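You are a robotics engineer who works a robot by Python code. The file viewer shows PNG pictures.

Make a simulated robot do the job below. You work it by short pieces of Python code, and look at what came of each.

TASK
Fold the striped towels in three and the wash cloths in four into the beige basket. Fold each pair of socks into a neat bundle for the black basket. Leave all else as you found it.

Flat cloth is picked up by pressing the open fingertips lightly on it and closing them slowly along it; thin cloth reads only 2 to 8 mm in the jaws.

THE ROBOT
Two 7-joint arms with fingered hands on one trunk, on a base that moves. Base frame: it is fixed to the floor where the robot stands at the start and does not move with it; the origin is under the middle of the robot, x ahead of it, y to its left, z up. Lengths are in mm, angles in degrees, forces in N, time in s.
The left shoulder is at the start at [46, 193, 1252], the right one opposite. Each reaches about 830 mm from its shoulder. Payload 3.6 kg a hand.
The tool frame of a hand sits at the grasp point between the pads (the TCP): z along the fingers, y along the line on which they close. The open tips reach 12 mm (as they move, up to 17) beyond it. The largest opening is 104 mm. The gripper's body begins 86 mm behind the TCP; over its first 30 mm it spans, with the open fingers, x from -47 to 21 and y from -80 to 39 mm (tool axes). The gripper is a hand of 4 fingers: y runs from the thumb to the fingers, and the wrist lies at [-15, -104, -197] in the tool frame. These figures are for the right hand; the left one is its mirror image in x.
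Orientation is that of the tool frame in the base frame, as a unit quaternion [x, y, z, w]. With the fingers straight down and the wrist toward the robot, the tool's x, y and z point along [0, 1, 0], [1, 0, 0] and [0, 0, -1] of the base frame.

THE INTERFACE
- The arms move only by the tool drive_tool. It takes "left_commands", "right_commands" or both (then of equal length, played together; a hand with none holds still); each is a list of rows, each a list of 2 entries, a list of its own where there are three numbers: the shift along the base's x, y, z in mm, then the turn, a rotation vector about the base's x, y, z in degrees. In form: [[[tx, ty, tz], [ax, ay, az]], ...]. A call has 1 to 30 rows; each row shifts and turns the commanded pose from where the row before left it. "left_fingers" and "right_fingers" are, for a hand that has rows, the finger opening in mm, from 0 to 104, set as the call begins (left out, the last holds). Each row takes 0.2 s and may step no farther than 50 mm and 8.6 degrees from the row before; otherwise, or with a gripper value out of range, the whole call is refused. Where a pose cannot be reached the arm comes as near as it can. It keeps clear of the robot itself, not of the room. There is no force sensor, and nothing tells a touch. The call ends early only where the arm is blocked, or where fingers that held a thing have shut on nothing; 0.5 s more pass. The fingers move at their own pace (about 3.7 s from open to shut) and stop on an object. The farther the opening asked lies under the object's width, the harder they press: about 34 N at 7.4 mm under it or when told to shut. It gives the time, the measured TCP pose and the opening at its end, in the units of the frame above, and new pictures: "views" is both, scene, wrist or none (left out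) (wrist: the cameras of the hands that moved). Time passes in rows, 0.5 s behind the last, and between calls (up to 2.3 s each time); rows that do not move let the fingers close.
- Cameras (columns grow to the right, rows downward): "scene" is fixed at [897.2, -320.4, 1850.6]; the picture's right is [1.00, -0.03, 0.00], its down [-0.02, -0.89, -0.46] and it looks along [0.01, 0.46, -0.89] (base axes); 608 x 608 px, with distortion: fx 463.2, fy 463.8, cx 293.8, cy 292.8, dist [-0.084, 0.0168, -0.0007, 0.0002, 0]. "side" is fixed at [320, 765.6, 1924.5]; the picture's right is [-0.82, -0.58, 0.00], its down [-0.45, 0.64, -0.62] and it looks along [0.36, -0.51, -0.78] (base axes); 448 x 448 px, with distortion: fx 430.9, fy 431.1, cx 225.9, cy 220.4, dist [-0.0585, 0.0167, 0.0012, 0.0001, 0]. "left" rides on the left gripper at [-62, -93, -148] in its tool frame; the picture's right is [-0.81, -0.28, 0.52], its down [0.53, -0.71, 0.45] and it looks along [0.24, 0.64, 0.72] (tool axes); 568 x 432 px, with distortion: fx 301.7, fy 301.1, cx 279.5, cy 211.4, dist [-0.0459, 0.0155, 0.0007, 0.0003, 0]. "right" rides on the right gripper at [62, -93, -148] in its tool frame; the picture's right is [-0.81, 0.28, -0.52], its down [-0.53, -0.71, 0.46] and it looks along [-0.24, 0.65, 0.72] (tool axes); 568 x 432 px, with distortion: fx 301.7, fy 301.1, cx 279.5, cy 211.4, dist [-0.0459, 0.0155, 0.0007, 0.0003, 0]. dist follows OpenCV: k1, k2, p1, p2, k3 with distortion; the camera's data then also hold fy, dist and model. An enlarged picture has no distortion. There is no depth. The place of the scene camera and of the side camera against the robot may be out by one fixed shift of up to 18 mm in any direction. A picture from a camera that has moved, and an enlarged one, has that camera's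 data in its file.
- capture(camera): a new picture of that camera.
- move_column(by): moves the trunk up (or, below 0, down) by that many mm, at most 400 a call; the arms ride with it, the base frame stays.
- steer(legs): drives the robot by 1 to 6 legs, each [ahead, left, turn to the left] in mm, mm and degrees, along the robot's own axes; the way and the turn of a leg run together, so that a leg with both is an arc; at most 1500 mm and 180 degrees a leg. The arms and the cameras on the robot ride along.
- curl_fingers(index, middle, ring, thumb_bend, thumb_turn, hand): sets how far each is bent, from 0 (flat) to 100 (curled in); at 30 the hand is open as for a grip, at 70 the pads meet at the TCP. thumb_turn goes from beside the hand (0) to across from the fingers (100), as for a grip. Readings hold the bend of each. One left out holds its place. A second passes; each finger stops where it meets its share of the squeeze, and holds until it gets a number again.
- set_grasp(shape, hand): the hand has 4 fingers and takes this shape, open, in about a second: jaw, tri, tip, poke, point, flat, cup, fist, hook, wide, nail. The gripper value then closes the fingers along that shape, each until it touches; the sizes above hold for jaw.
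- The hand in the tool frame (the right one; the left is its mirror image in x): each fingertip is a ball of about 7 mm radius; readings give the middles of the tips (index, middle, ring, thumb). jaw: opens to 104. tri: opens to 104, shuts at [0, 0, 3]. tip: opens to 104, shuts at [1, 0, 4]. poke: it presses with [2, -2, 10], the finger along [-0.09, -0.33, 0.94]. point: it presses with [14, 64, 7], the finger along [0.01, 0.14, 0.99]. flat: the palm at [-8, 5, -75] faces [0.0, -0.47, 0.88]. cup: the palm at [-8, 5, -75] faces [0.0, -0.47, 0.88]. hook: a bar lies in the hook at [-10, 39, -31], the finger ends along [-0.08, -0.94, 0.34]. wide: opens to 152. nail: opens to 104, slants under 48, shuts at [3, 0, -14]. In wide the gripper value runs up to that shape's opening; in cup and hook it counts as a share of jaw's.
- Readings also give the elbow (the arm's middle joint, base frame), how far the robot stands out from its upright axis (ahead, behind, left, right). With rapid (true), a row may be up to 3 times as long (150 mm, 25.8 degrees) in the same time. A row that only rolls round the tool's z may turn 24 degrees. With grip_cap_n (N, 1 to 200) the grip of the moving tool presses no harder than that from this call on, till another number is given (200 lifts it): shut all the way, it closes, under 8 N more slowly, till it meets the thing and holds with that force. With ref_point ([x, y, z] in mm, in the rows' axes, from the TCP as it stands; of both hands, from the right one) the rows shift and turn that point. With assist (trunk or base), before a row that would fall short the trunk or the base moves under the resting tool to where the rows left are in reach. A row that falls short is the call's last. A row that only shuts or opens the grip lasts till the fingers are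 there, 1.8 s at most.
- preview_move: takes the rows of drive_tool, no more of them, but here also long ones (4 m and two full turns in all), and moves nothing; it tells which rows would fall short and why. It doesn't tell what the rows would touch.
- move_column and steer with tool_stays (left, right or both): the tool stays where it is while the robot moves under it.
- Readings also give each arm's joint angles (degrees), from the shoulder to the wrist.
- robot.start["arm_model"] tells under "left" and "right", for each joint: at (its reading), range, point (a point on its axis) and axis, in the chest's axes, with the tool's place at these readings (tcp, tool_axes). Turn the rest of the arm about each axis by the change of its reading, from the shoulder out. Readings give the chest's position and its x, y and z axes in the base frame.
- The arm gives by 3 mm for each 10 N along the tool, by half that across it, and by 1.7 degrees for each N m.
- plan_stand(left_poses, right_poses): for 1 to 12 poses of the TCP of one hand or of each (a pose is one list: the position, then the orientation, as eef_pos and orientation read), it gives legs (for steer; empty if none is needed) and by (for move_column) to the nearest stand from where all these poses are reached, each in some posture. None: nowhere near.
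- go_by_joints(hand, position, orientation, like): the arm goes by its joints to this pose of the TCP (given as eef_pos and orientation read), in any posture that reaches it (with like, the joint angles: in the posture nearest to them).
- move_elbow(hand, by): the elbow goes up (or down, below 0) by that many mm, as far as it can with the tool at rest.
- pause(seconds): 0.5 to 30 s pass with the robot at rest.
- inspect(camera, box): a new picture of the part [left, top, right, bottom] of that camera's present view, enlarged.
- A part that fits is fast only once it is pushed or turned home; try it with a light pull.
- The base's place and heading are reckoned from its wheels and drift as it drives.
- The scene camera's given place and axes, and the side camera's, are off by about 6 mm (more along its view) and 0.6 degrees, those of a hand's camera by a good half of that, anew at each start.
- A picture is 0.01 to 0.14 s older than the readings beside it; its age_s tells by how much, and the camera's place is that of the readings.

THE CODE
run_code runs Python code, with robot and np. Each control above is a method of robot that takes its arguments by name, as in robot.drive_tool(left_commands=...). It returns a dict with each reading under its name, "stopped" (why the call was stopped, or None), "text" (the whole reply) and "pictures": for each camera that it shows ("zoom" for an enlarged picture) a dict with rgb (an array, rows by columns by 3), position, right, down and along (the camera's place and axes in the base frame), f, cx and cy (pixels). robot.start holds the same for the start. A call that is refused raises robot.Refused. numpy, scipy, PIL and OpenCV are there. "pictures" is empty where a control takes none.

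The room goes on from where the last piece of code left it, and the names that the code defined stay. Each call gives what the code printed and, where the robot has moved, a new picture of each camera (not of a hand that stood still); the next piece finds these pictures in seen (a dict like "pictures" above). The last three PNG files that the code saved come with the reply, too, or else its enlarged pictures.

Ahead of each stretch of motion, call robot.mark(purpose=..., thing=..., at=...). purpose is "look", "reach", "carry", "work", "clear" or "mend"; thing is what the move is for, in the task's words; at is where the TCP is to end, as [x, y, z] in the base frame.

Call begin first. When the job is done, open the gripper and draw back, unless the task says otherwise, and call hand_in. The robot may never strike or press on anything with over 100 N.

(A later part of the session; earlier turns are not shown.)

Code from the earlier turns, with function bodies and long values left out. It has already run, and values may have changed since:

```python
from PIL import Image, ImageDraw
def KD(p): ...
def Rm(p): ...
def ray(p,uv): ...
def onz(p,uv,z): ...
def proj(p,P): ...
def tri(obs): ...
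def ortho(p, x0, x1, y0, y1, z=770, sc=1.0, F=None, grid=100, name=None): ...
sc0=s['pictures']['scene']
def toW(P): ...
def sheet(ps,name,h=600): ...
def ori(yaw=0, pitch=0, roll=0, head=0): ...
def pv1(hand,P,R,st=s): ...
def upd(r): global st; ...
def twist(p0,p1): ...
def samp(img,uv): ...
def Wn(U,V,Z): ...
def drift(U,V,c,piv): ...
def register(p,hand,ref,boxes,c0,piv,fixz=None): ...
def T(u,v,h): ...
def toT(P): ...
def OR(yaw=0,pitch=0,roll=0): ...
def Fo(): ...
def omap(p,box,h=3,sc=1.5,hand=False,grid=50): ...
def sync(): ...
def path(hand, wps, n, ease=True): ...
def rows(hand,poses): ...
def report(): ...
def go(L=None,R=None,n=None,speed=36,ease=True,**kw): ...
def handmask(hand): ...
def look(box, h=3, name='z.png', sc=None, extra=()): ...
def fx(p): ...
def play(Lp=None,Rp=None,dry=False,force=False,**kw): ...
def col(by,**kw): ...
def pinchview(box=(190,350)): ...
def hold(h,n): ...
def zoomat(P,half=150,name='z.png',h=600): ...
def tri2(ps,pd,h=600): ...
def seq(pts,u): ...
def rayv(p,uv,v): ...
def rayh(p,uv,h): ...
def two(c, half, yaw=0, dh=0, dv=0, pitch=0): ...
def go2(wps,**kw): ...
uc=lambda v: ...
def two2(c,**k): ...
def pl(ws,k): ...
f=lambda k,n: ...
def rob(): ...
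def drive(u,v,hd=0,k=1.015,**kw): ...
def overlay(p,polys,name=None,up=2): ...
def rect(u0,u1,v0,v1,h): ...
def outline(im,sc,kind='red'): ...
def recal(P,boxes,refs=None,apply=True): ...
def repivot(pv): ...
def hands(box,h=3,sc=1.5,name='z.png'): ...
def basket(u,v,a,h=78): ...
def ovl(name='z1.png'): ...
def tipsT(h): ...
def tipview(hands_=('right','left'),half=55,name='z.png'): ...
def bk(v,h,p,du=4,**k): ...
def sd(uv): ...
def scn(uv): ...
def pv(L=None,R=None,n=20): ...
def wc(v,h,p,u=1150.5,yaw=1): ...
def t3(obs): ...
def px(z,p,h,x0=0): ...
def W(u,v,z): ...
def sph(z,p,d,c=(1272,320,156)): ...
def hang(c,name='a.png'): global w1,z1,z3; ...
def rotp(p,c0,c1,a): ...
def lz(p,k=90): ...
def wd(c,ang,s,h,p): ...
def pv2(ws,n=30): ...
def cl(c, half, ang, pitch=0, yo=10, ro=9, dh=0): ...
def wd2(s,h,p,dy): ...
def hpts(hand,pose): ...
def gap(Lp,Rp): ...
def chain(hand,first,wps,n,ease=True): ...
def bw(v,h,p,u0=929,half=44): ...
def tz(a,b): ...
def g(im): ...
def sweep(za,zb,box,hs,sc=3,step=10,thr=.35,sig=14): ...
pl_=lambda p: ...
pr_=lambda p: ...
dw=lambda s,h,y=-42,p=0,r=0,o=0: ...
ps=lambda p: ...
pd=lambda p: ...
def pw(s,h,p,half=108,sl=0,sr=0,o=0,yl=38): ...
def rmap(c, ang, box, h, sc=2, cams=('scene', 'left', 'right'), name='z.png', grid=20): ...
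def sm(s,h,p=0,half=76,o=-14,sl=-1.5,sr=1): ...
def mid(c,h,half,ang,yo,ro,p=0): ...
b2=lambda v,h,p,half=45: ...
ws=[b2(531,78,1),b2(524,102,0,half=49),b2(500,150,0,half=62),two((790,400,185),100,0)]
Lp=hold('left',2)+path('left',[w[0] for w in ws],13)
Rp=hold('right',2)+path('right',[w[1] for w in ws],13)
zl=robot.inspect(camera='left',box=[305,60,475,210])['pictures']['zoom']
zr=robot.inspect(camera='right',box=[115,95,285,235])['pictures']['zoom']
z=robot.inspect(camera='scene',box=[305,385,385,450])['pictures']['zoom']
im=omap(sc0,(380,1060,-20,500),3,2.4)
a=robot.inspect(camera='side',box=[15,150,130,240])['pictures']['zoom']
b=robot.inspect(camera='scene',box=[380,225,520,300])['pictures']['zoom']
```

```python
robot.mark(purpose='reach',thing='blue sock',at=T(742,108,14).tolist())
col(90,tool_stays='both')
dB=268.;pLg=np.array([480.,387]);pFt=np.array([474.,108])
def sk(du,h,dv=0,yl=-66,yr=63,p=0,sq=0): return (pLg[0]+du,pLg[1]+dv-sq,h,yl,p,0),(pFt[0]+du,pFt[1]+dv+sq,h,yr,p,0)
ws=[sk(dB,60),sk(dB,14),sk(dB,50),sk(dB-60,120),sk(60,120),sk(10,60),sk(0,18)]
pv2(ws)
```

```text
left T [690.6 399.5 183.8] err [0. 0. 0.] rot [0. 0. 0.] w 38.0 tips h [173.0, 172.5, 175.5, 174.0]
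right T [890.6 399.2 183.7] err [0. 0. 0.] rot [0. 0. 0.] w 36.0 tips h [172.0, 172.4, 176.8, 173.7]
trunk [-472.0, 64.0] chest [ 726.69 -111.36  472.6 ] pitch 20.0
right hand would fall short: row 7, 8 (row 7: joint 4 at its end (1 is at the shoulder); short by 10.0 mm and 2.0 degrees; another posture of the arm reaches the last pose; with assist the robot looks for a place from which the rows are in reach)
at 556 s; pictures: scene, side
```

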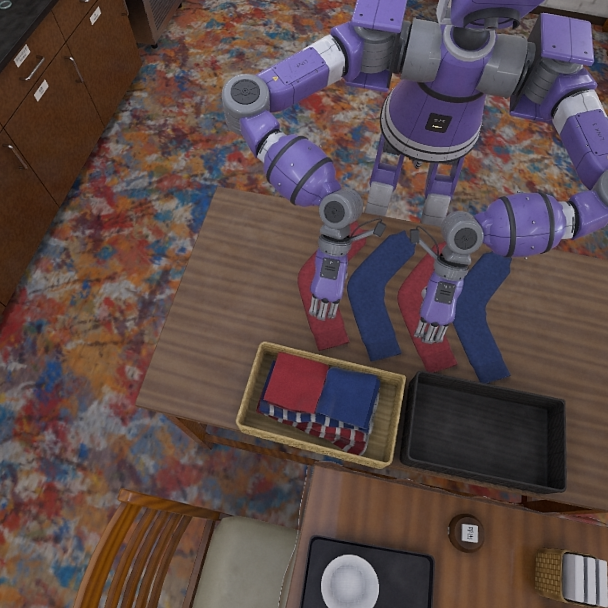

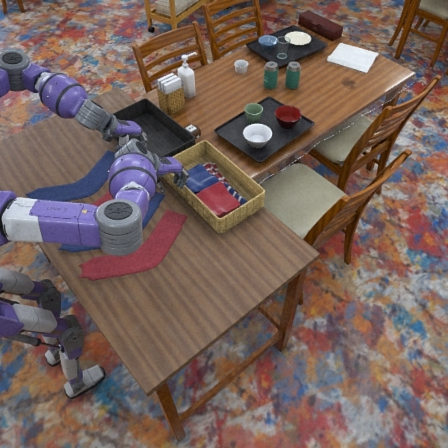

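```python
wl=[(725,390,110,-40,0,0),sk(dB,42)[0]];wr=[(835,270,105,35,0,0),(765,150,55,58,0,0),sk(dB,42)[1]]
Lp=path('left',wl,14);Rp=path('right',wr,14);print(gap(Lp,Rp))
play(Lp,Rp,lf=50,rf=50)
look((650,900,20,460),h=4,name='z.png',sc=1.8,extra=('left','right'))
pv2([sk(dB,14),sk(dB,45),sk(dB-70,110),sk(70,115),sk(12,60),sk(0,18)])
```

```text
[32, 41, 55, 73, 93, 86, 77, 68, 64, 67, 77, 89, 102, 113]
left T [747.7 388.3  43.3] err [-0.3  1.3  1.3] rot [0.5 0.1 0.2] w 49.3 tips h [32.3, 32.3, 35.8, 33.3]
right T [742.1 108.7  43.2] err [0.1 0.7 1.2] rot [ 0.1 -0.1 -0.1] w 49.6 tips h [31.4, 32.7, 36.3, 34.1]
every row is in reach
at 560 s; pictures: scene, right, left, side, z.png
```

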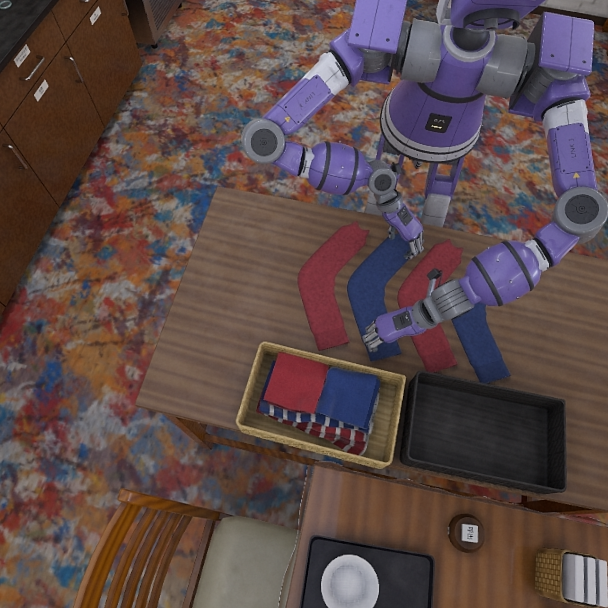

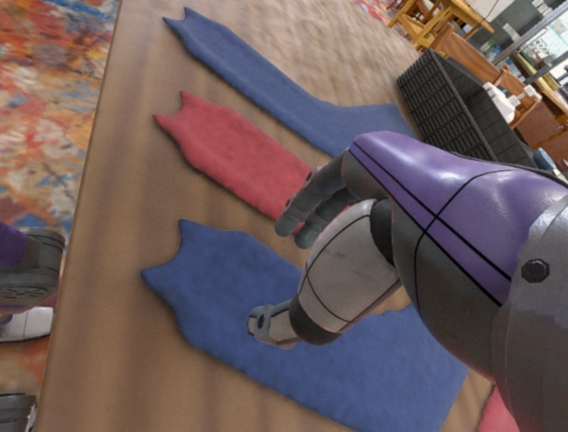

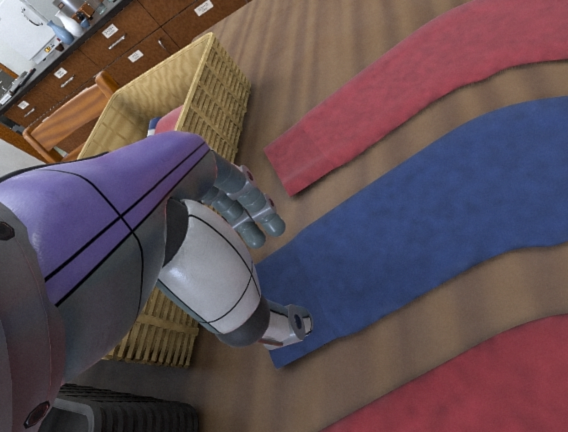

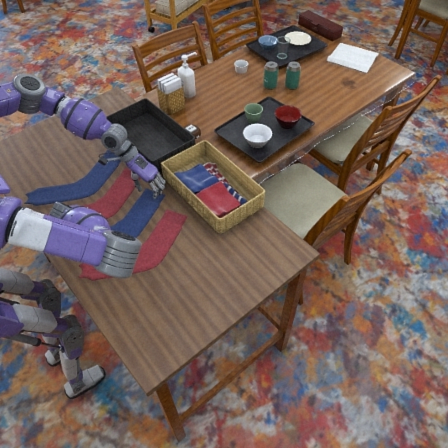

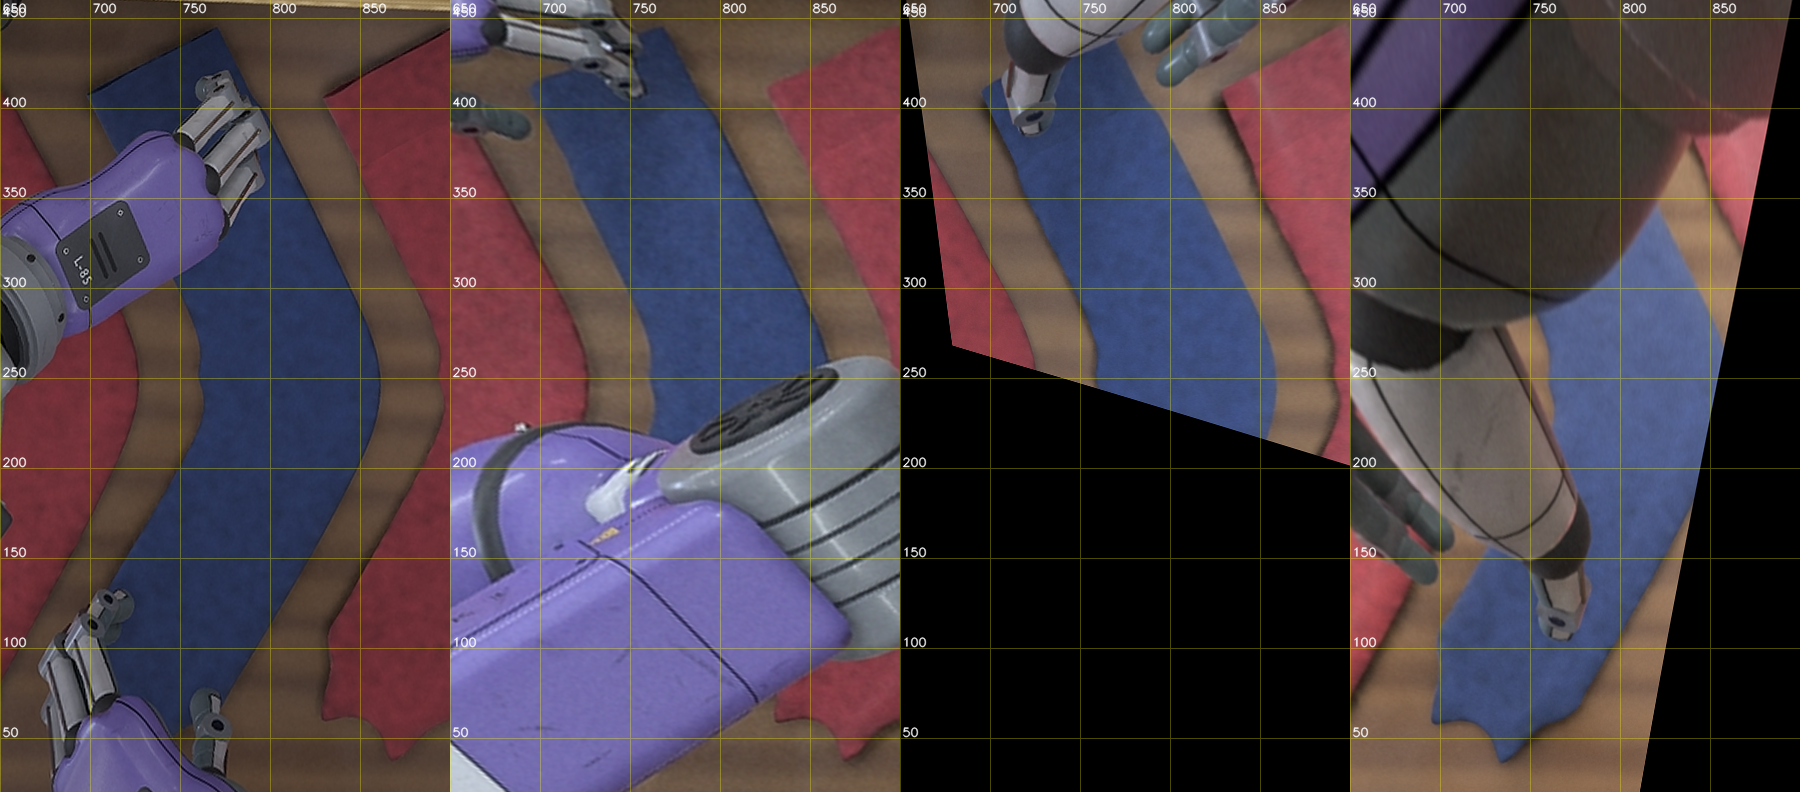

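```python
pLg=np.array([485.,389]);pFt=np.array([478.5,106])
go2([sk(dB,13.5)],n=5,lf=46,rf=46)
robot.mark(purpose='work',thing='pinch the blue sock',at=T(746,106,13).tolist())
go2([sk(dB,12.8)],n=10,lf=0,rf=0)
for h in ('left','right'):
    t=tipsT(h);print(h,np.linalg.norm(t[0]-t[3]).round(1),np.linalg.norm(t[1]-t[3]).round(1))
a=robot.inspect(camera='left',box=[200,150,480,400])['pictures']['zoom'];b=robot.inspect(camera='right',box=[110,170,390,420])['pictures']['zoom'];sheet([a,b],'z1.png',h=700)
```

```text
left T [752.8 389.9  14.8] err [-0.2  0.9  1.3] rot [0.5 0.1 0.2] w 46.7 tips h [3.6, 3.5, 7.5, 5.1]
right T [746.3 106.5  14.4] err [-0.2  0.5  0.9] rot [ 0.1 -0.1  0.1] w 46.1 tips h [4.0, 3.5, 7.8, 4.5]
left T [752.7 389.6  13.9] err [-0.3  0.6  1.1] rot [0.5 0.1 0.2] w 0.0 tips h [3.2, 2.4, 6.7, 3.6]
right T [746.2 106.5  13.5] err [-0.3  0.5  0.7] rot [ 0.1 -0.1 -0.1] w 0.0 tips h [3.0, 4.0, 4.8, 5.8]
left 9.9 9.2
right 8.8 9.2
at 569 s; pictures: scene, right, left, side, z1.png
```

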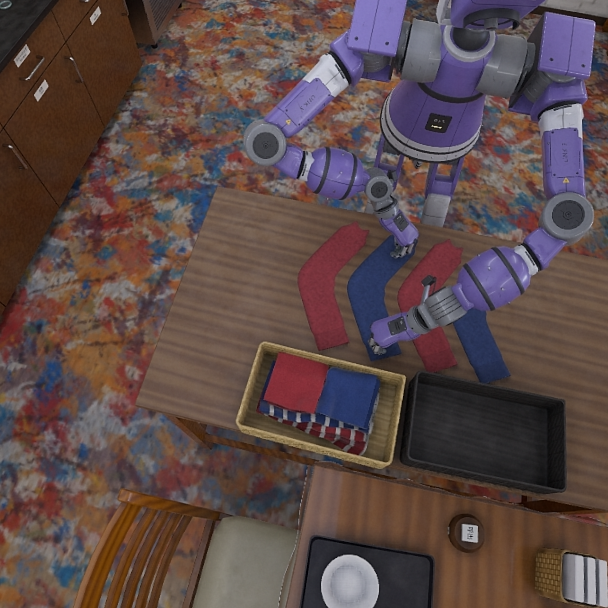

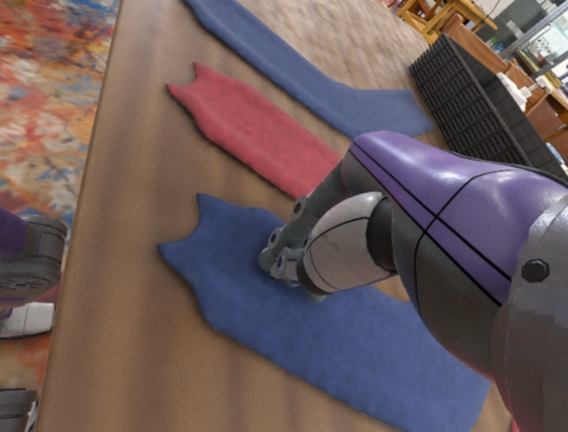

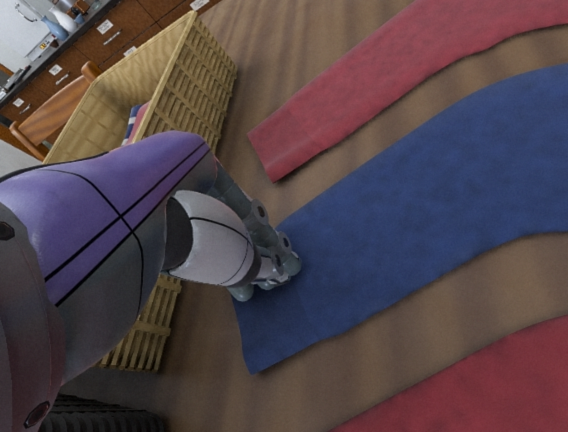

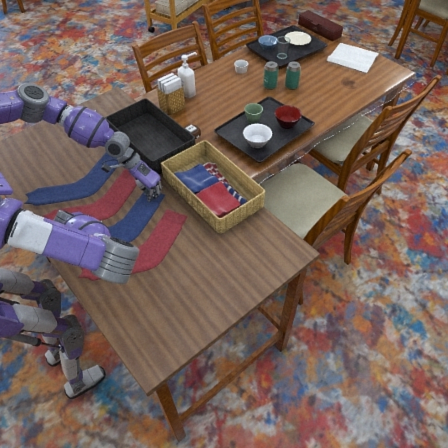

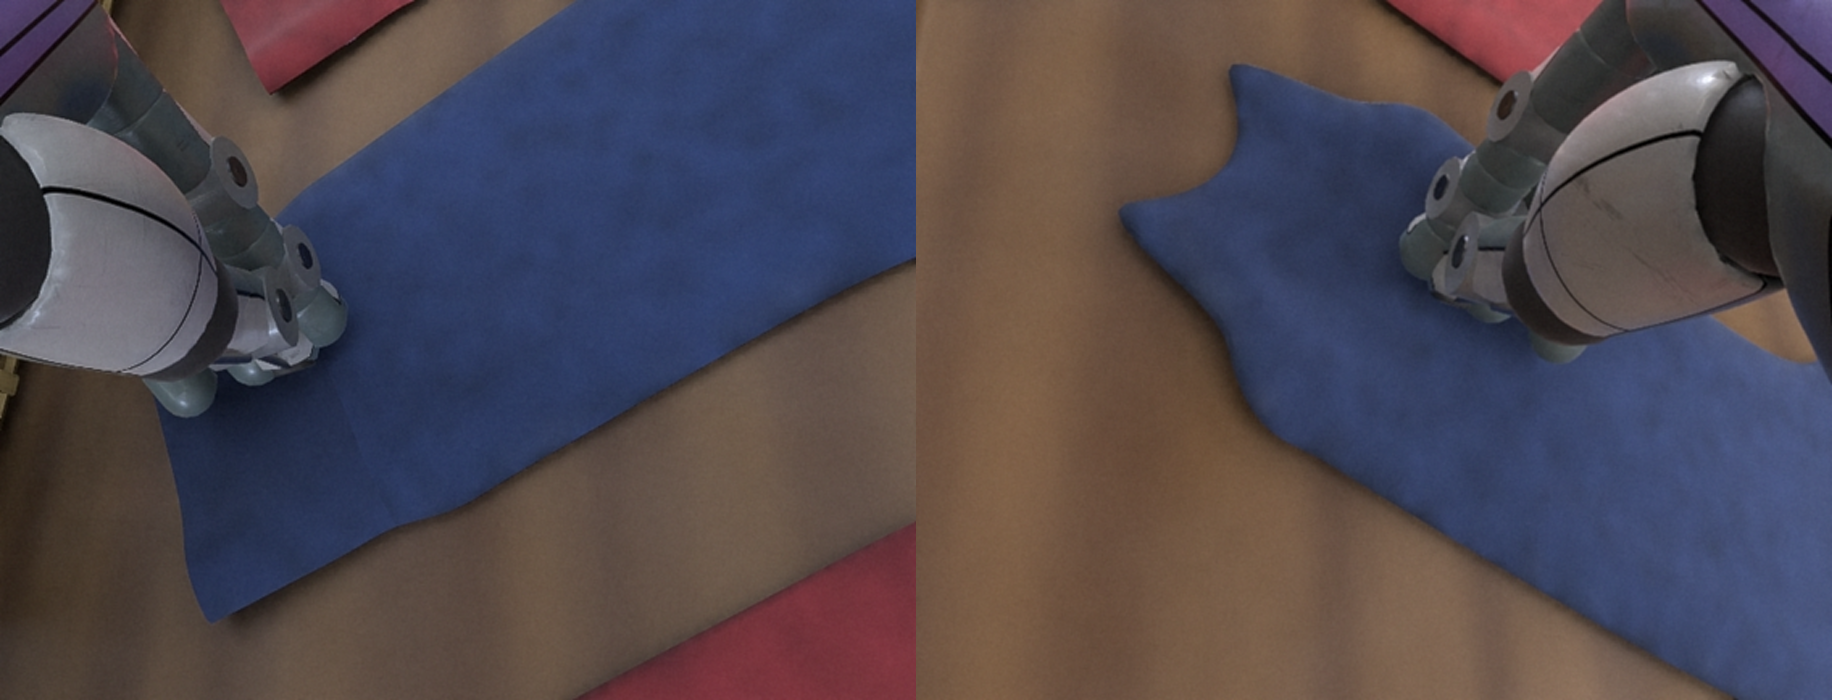

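```python
robot.mark(purpose='mend',thing='pinch the blue sock',at=T(746,106,10).tolist())
Lp=path('left',[sk(dB,22)[0]],2);Rp=path('right',[sk(dB,22)[1]],2)
play(Lp+Lp[-1:]*7,Rp+Rp[-1:]*7,lf=48,rf=48)
go2([sk(dB,10.2)],n=3)
go2([sk(dB,9.6)],n=10,lf=0,rf=0)
for h in ('left','right'):
    t=tipsT(h);print(h,np.linalg.norm(t[0]-t[3]).round(1),np.linalg.norm(t[1]-t[3]).round(1))
a=robot.inspect(camera='left',box=[200,150,480,400])['pictures']['zoom'];b=robot.inspect(camera='right',box=[110,170,390,420])['pictures']['zoom'];sheet([a,b],'z1.png',h=700)
```

```text
left T [752.2 389.7  23. ] err [-0.8  0.7  1. ] rot [0.5 0.1 0.2] w 46.7 tips h [12.3, 12.2, 14.6, 12.8]
right T [746.8 106.4  22.4] err [0.3 0.4 0.4] rot [ 0.1 -0.1 -0.1] w 46.4 tips h [11.8, 12.2, 15.8, 12.1]
left T [753.  389.9  11.9] err [-0.   0.9  1.7] rot [0.5 0.1 0.2] w 46.7 tips h [1.2, 1.1, 3.5, 1.5]
right T [746.7 106.8  12.2] err [0.2 0.8 2. ] rot [ 0.1 -0.1  0.1] w 46.4 tips h [1.6, 2.0, 5.6, 1.9]
left T [752.8 389.9  12.3] err [-0.2  0.9  2.7] rot [0.5 0.2 0.2] w 0.0 tips h [0.5, 1.1, 4.1, 0.9]
right T [746.3 106.9  12.2] err [-0.2  0.9  2.6] rot [-0.1 -0.1 -0.1] w 0.0 tips h [1.1, 1.4, 6.2, 1.9]
left 17.0 16.1
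right 14.2 13.8
at 576 s; pictures: scene, side, z1.png
```

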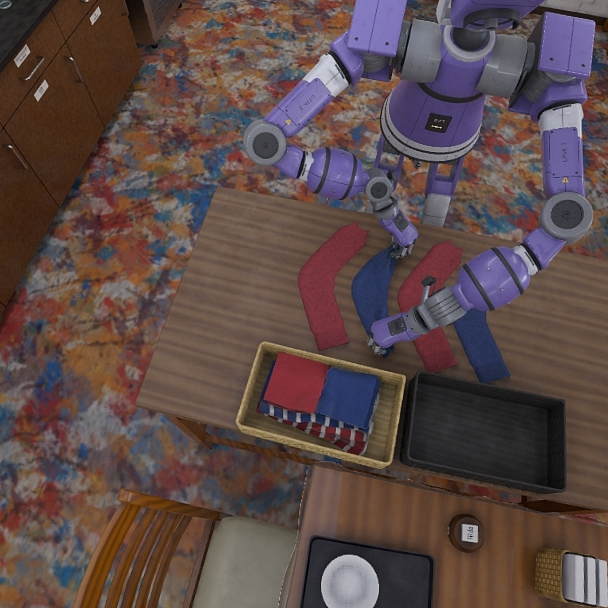

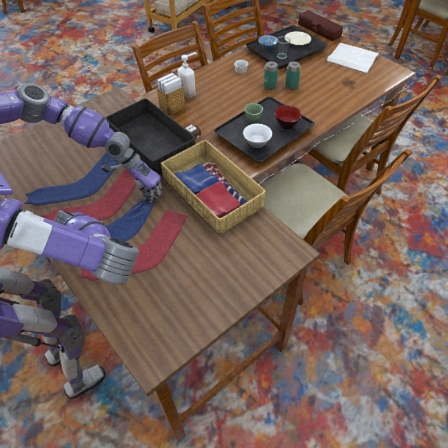

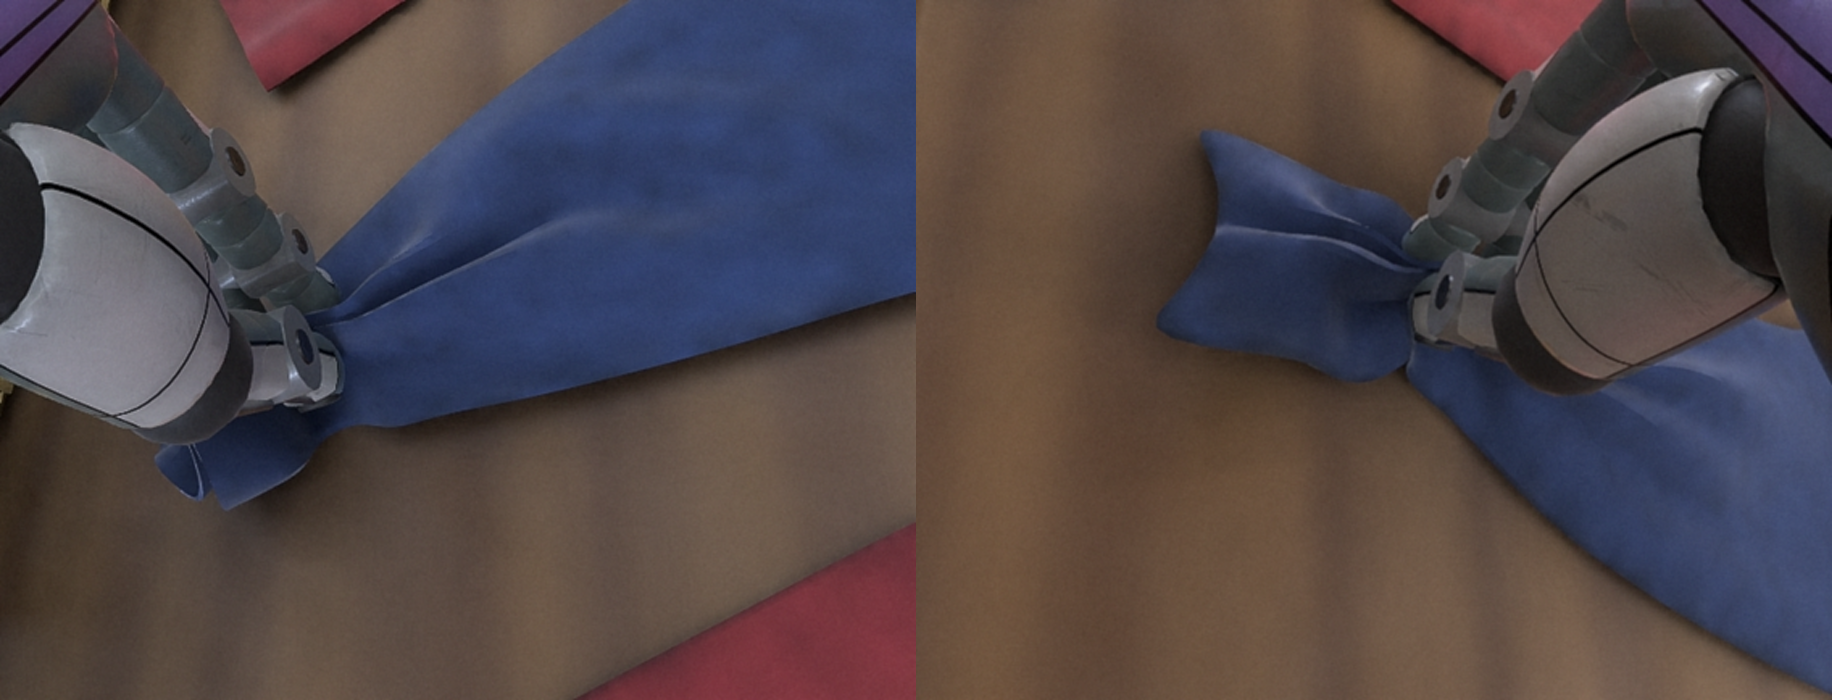

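```python
def sk2(du,h,dv=0,pr=0,pl_=0,sq=0): return (pLg[0]+du,pLg[1]+dv-sq,h,-66,pl_,0),(pFt[0]+du,pFt[1]+dv+sq,h,63,pr,0)
ws=[sk2(dB-3,50,3,-4),sk2(dB-15,105,10,-14),sk2(dB-70,135,10,-10),sk2(110,135,4,0),sk2(75,122,0,0)]
Lp=path('left',[w[0] for w in ws],15);Rp=path('right',[w[1] for w in ws],15);print(gap(Lp,Rp))
robot.mark(purpose='carry',thing='blue sock onto its mate',at=T(pFt[0],pFt[1],14).tolist())
play(Lp,Rp)
zoomat((580,250,50),220,'z.png',h=800)
```

```text
[116, 115, 114, 112, 111, 110, 110, 111, 112, 113, 115, 117, 117, 117, 117]
left T [559.2 389.7 123. ] err [-0.8  0.7  1. ] rot [0.6 0.1 0.3] w 0.0 tips h [111.2, 111.8, 114.7, 112.2]
right T [553.1 106.2 122.8] err [-0.4  0.2  0.8] rot [0.1 0.1 0.1] w 0.0 tips h [111.7, 113.5, 116.8, 112.5]
at 579 s; pictures: scene, right, left, side, z.png
```

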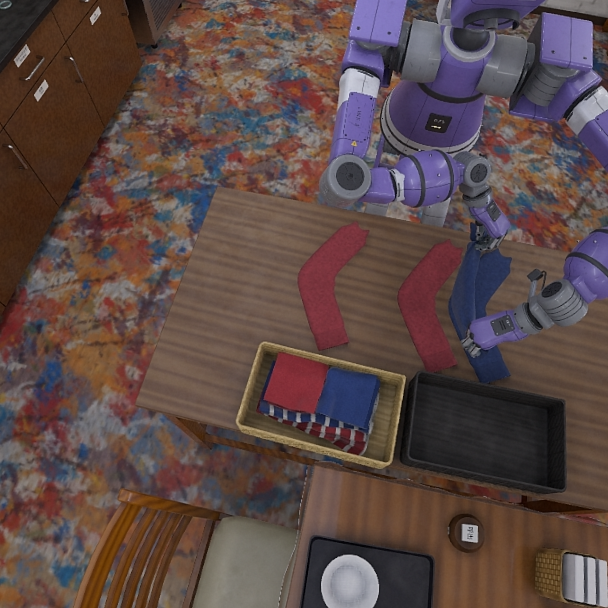

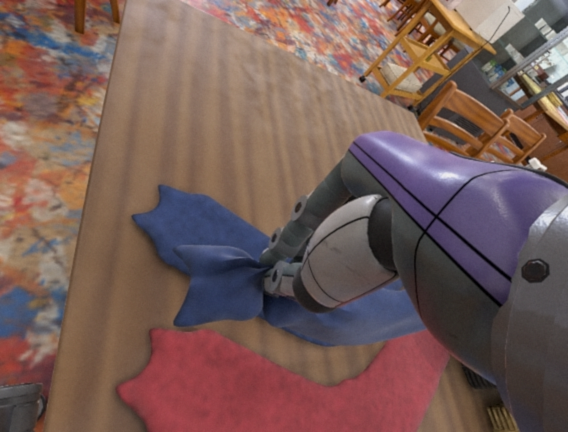

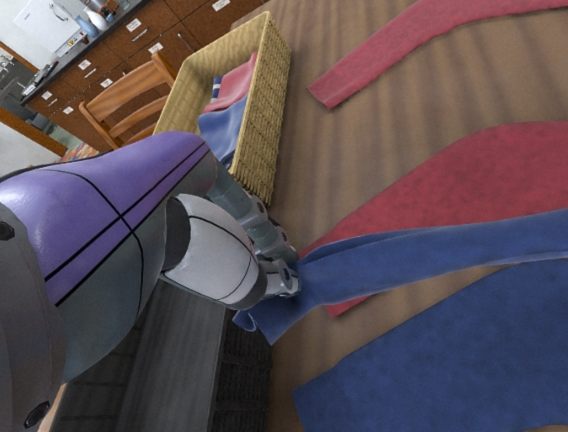

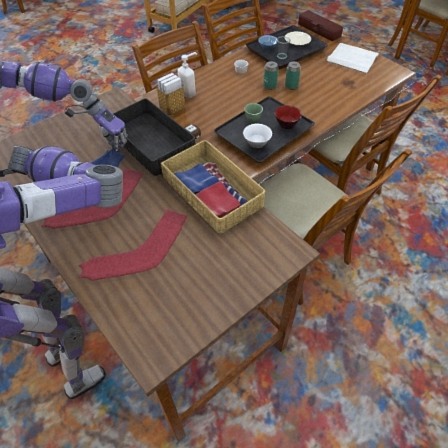

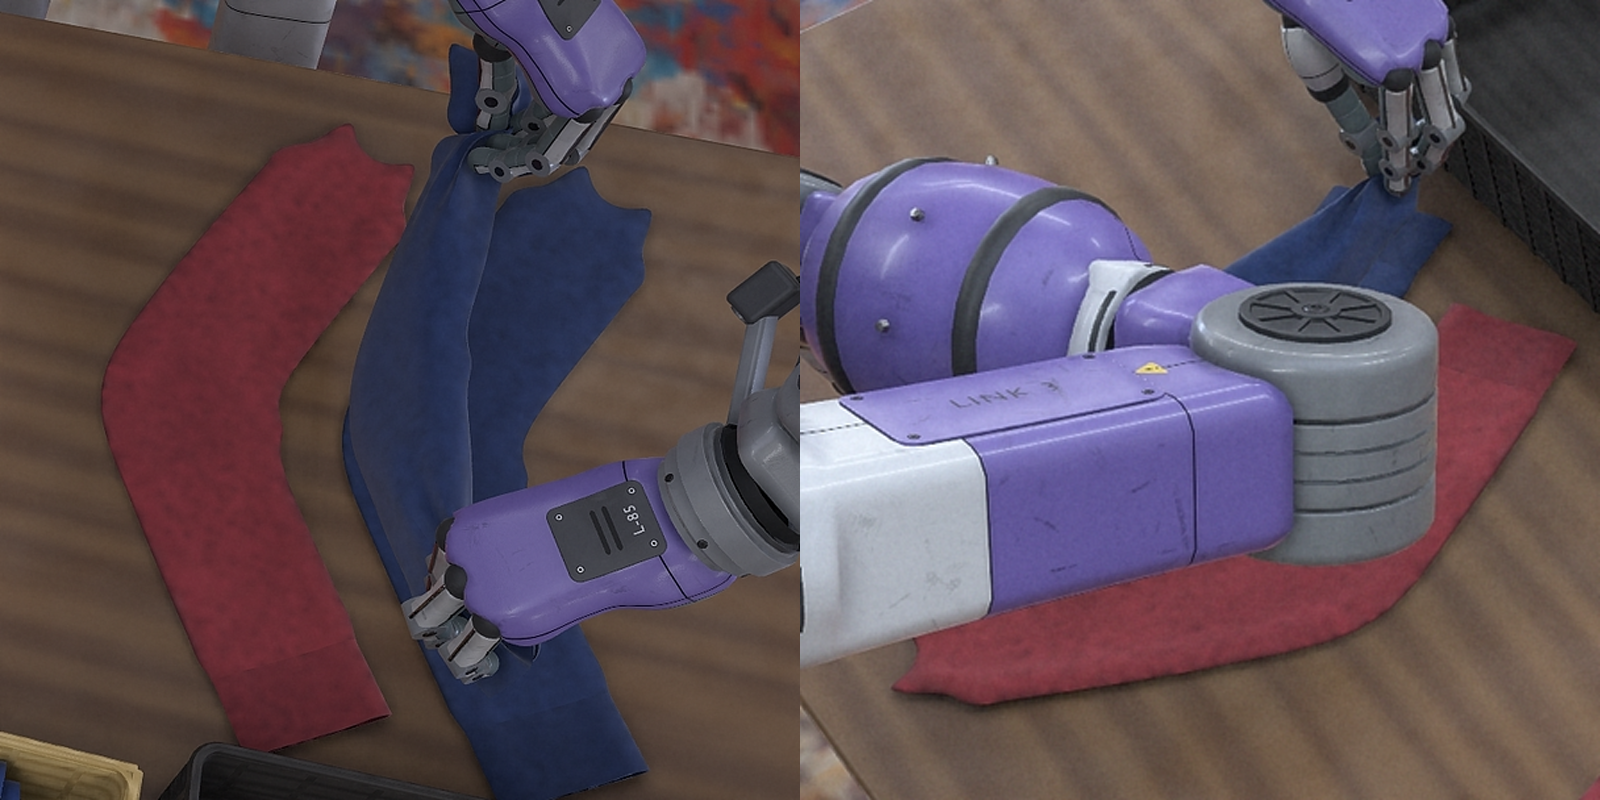

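```python
ws=[sk2(80,98),sk2(56,83),sk2(28,57),sk2(8,30),sk2(0,16)]
go2(ws,n=12)
look((400,650,20,460),h=3,name='z0.png',sc=1.8,extra=('left','right'))
```

```text
left T [484.6 390.   16.9] err [-0.4  1.   0.9] rot [0.2 0.  0.2] w 0.0 tips h [5.0, 5.8, 9.1, 6.1]
right T [479.  106.2  17.4] err [0.5 0.2 1.4] rot [0.1 0.1 0.1] w 0.0 tips h [6.3, 8.1, 11.4, 7.1]
at 584 s; pictures: scene, right, left, side, z0.png
```

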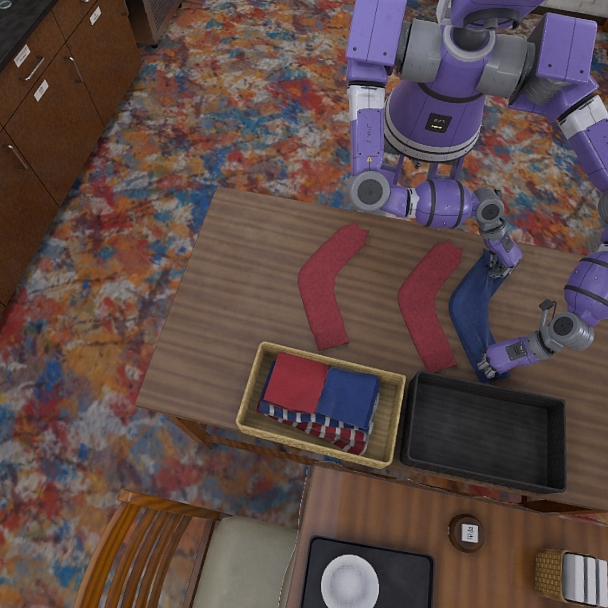

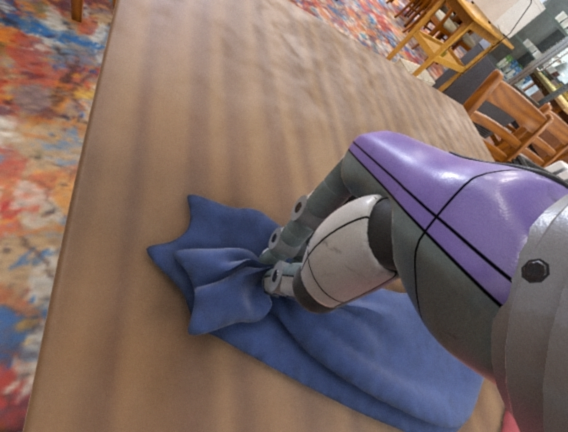

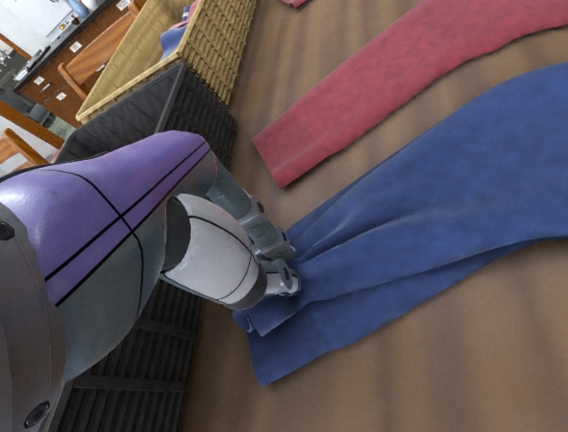

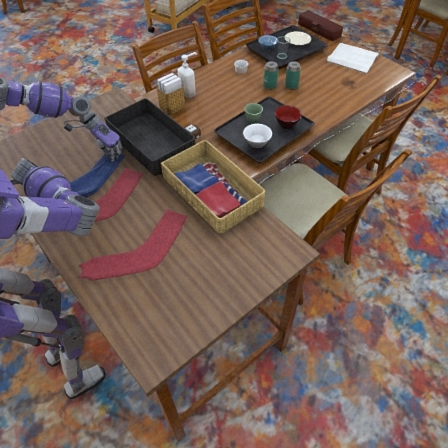

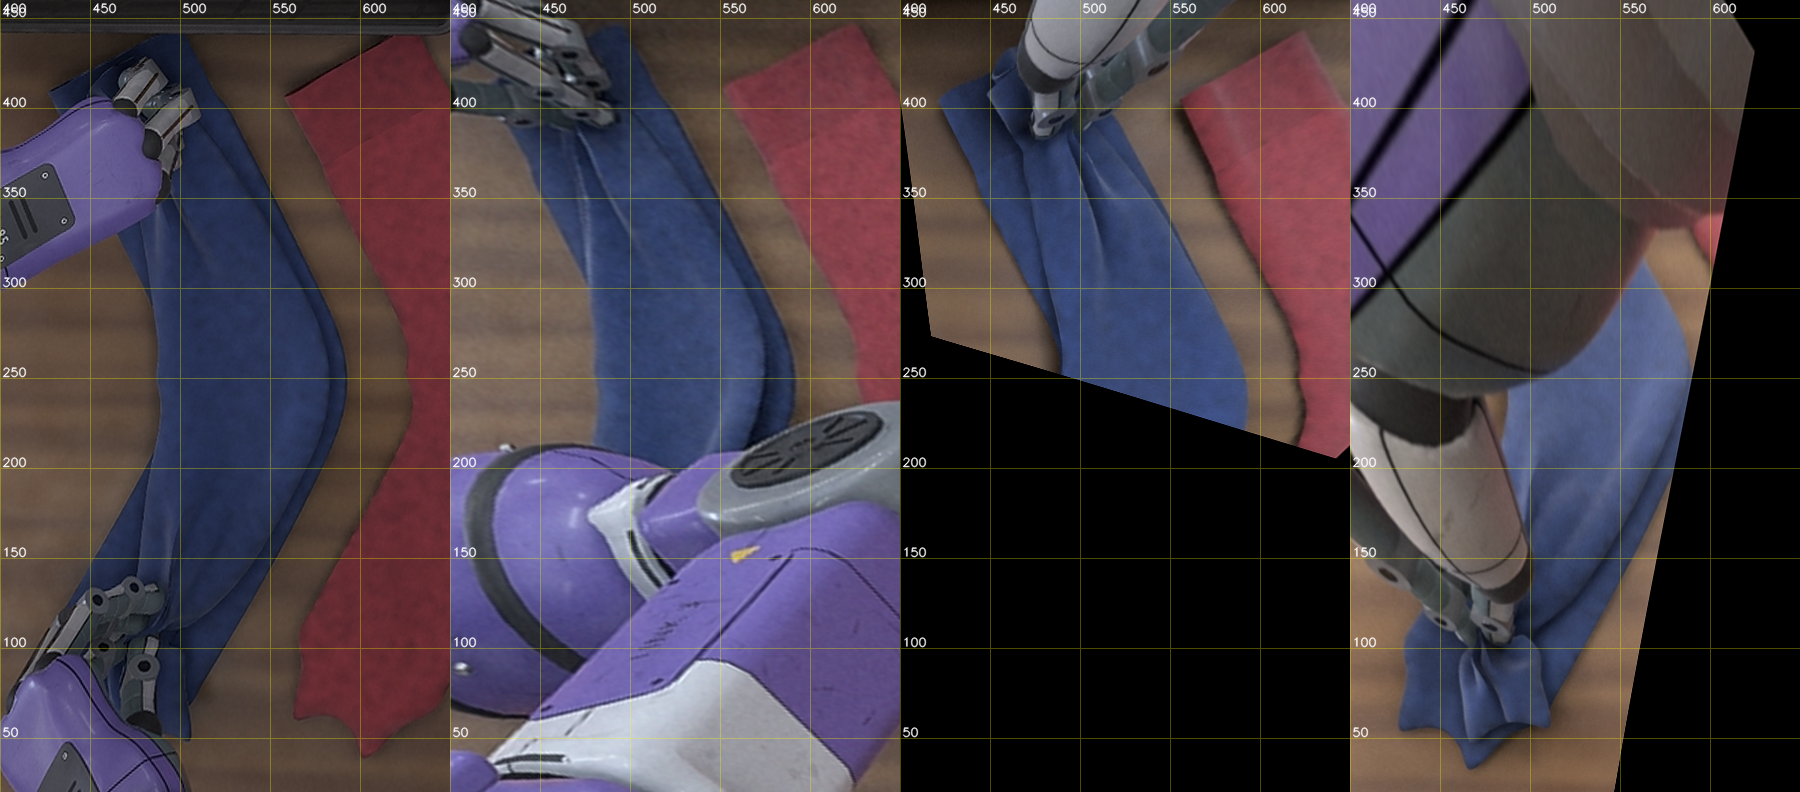

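```python
robot.mark(purpose='clear',thing='blue sock',at=T(520,290,110).tolist())
Lp=chain('left',path('left',[sk2(0,19)[0]],5,False),[sk2(2,45)[0],(510,345,100,-35,0,0),(535,300,115,-5,0,0)],13)
Rp=chain('right',path('right',[sk2(0,19)[1]],5,False),[sk2(2,45)[1],(570,140,100,58,0,0),(760,260,140,45,0,0)],13)
print(gap(Lp,Rp))
play(Lp,Rp,lf=80,rf=46)
look((400,650,20,460),h=3,name='z0.png',sc=1.8,extra=('left','right'))
```

```text
[117, 117, 117, 117, 117, 116, 114, 101, 85, 70, 59, 56, 61, 73, 89, 105, 119, 130]
left T [534.9 300.3 115.8] err [-0.1  0.3  0.8] rot [-0.2  0.4  0.1] w 79.5 tips h [104.5, 105.2, 109.1, 105.3]
right T [759.7 261.  141.1] err [-0.3  1.   1.1] rot [-0.1  0.1  0.3] w 46.4 tips h [130.4, 130.3, 134.0, 131.2]
at 589 s; pictures: scene, right, left, side, z0.png
```

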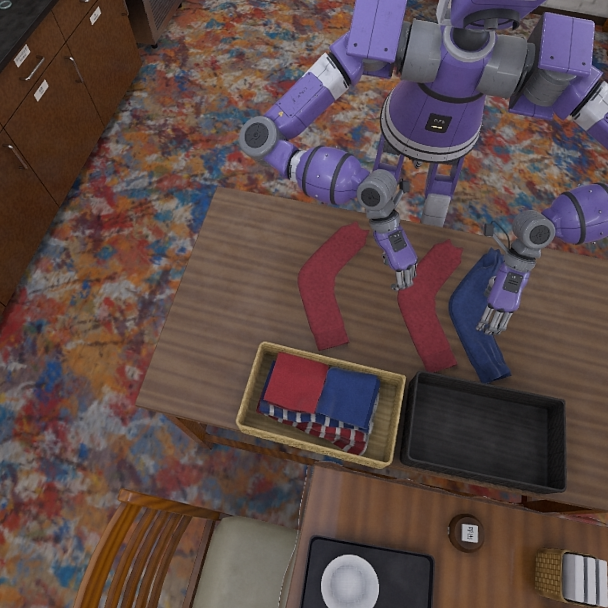

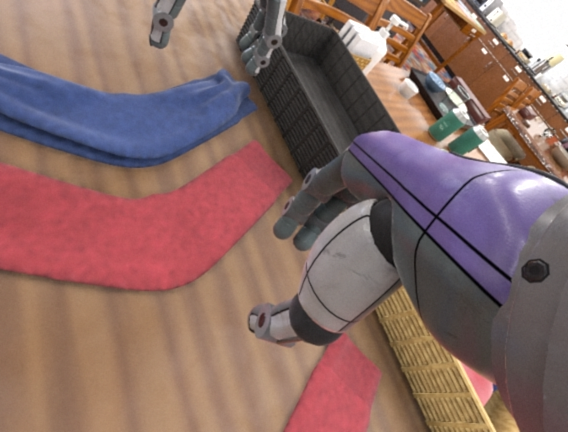

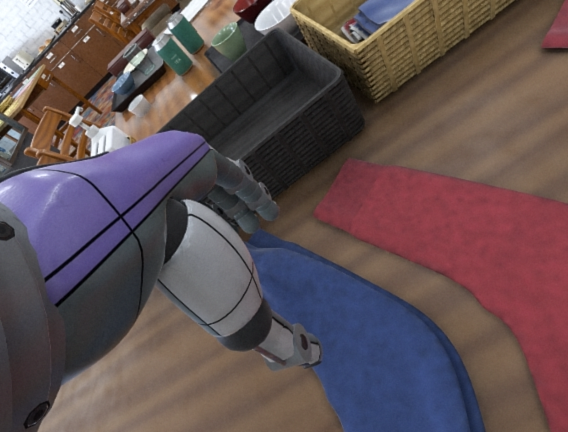

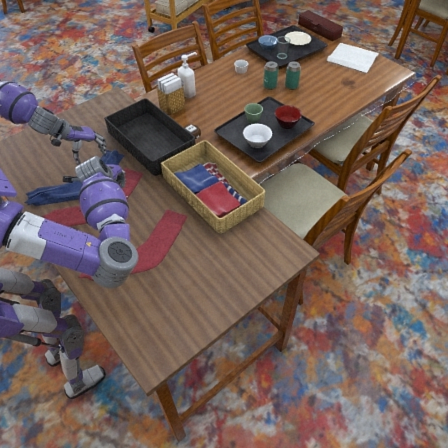

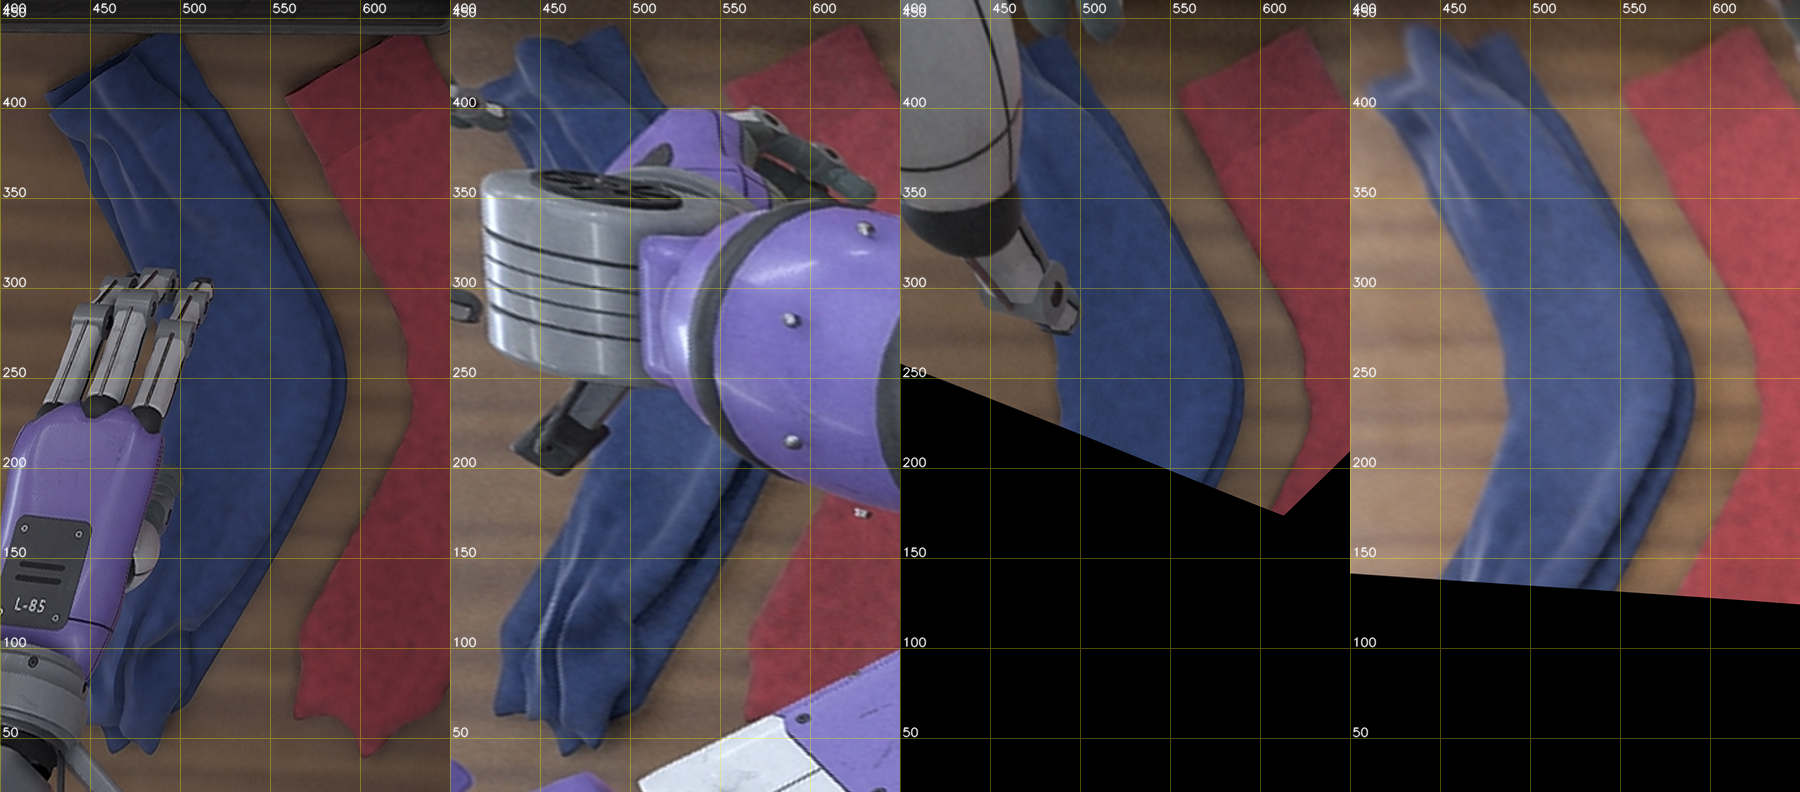

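```python
ph=(538,240)
robot.mark(purpose='reach',thing='heel of the blue pair of socks',at=T(*ph,11).tolist())
go([ph+(45,-1,0,0),ph+(11.3,-1,0,0)],None,n=8,lf=54)
robot.mark(purpose='work',thing='pinch the blue pair of socks at the heel',at=T(*ph,11).tolist())
go([ph+(10.6,-1,0,0)],None,n=11,lf=0)
t=tipsT('left');print(np.linalg.norm(t[0]-t[3]).round(1),np.linalg.norm(t[1]-t[3]).round(1))
look((400,650,20,460),h=3,name='z0.png',sc=1.8,extra=('left','right'))
a=robot.inspect(camera='left',box=[200,150,480,400])['pictures']['zoom'];b=robot.inspect(camera='right',box=[0,10,260,200])['pictures']['zoom'];sheet([a,b],'z1.png',h=700)
```

```text
left T [538.2 240.4  13.8] err [0.2 0.4 2.5] rot [-0.2  0.6 -0.1] w 53.9 tips h [2.7, 3.4, 6.7, 3.3]
right T [759.6 260.3 141.2] err [-0.4  0.3  1.2] rot [-0.1  0.1  0.3] w 46.4 tips h [130.5, 130.4, 134.1, 131.3]
left T [538.8 240.2  14.1] err [0.8 0.2 3.5] rot [-0.1  0.6 -0.2] w 0.0 tips h [2.4, 2.7, 6.9, 3.5]
right T [759.9 260.1 141.2] err [-0.1  0.1  1.2] rot [-0.1  0.1  0.3] w 46.4 tips h [130.5, 130.4, 134.1, 131.3]
17.7 20.3
at 596 s; pictures: scene, left, side, z0.png, z1.png
```

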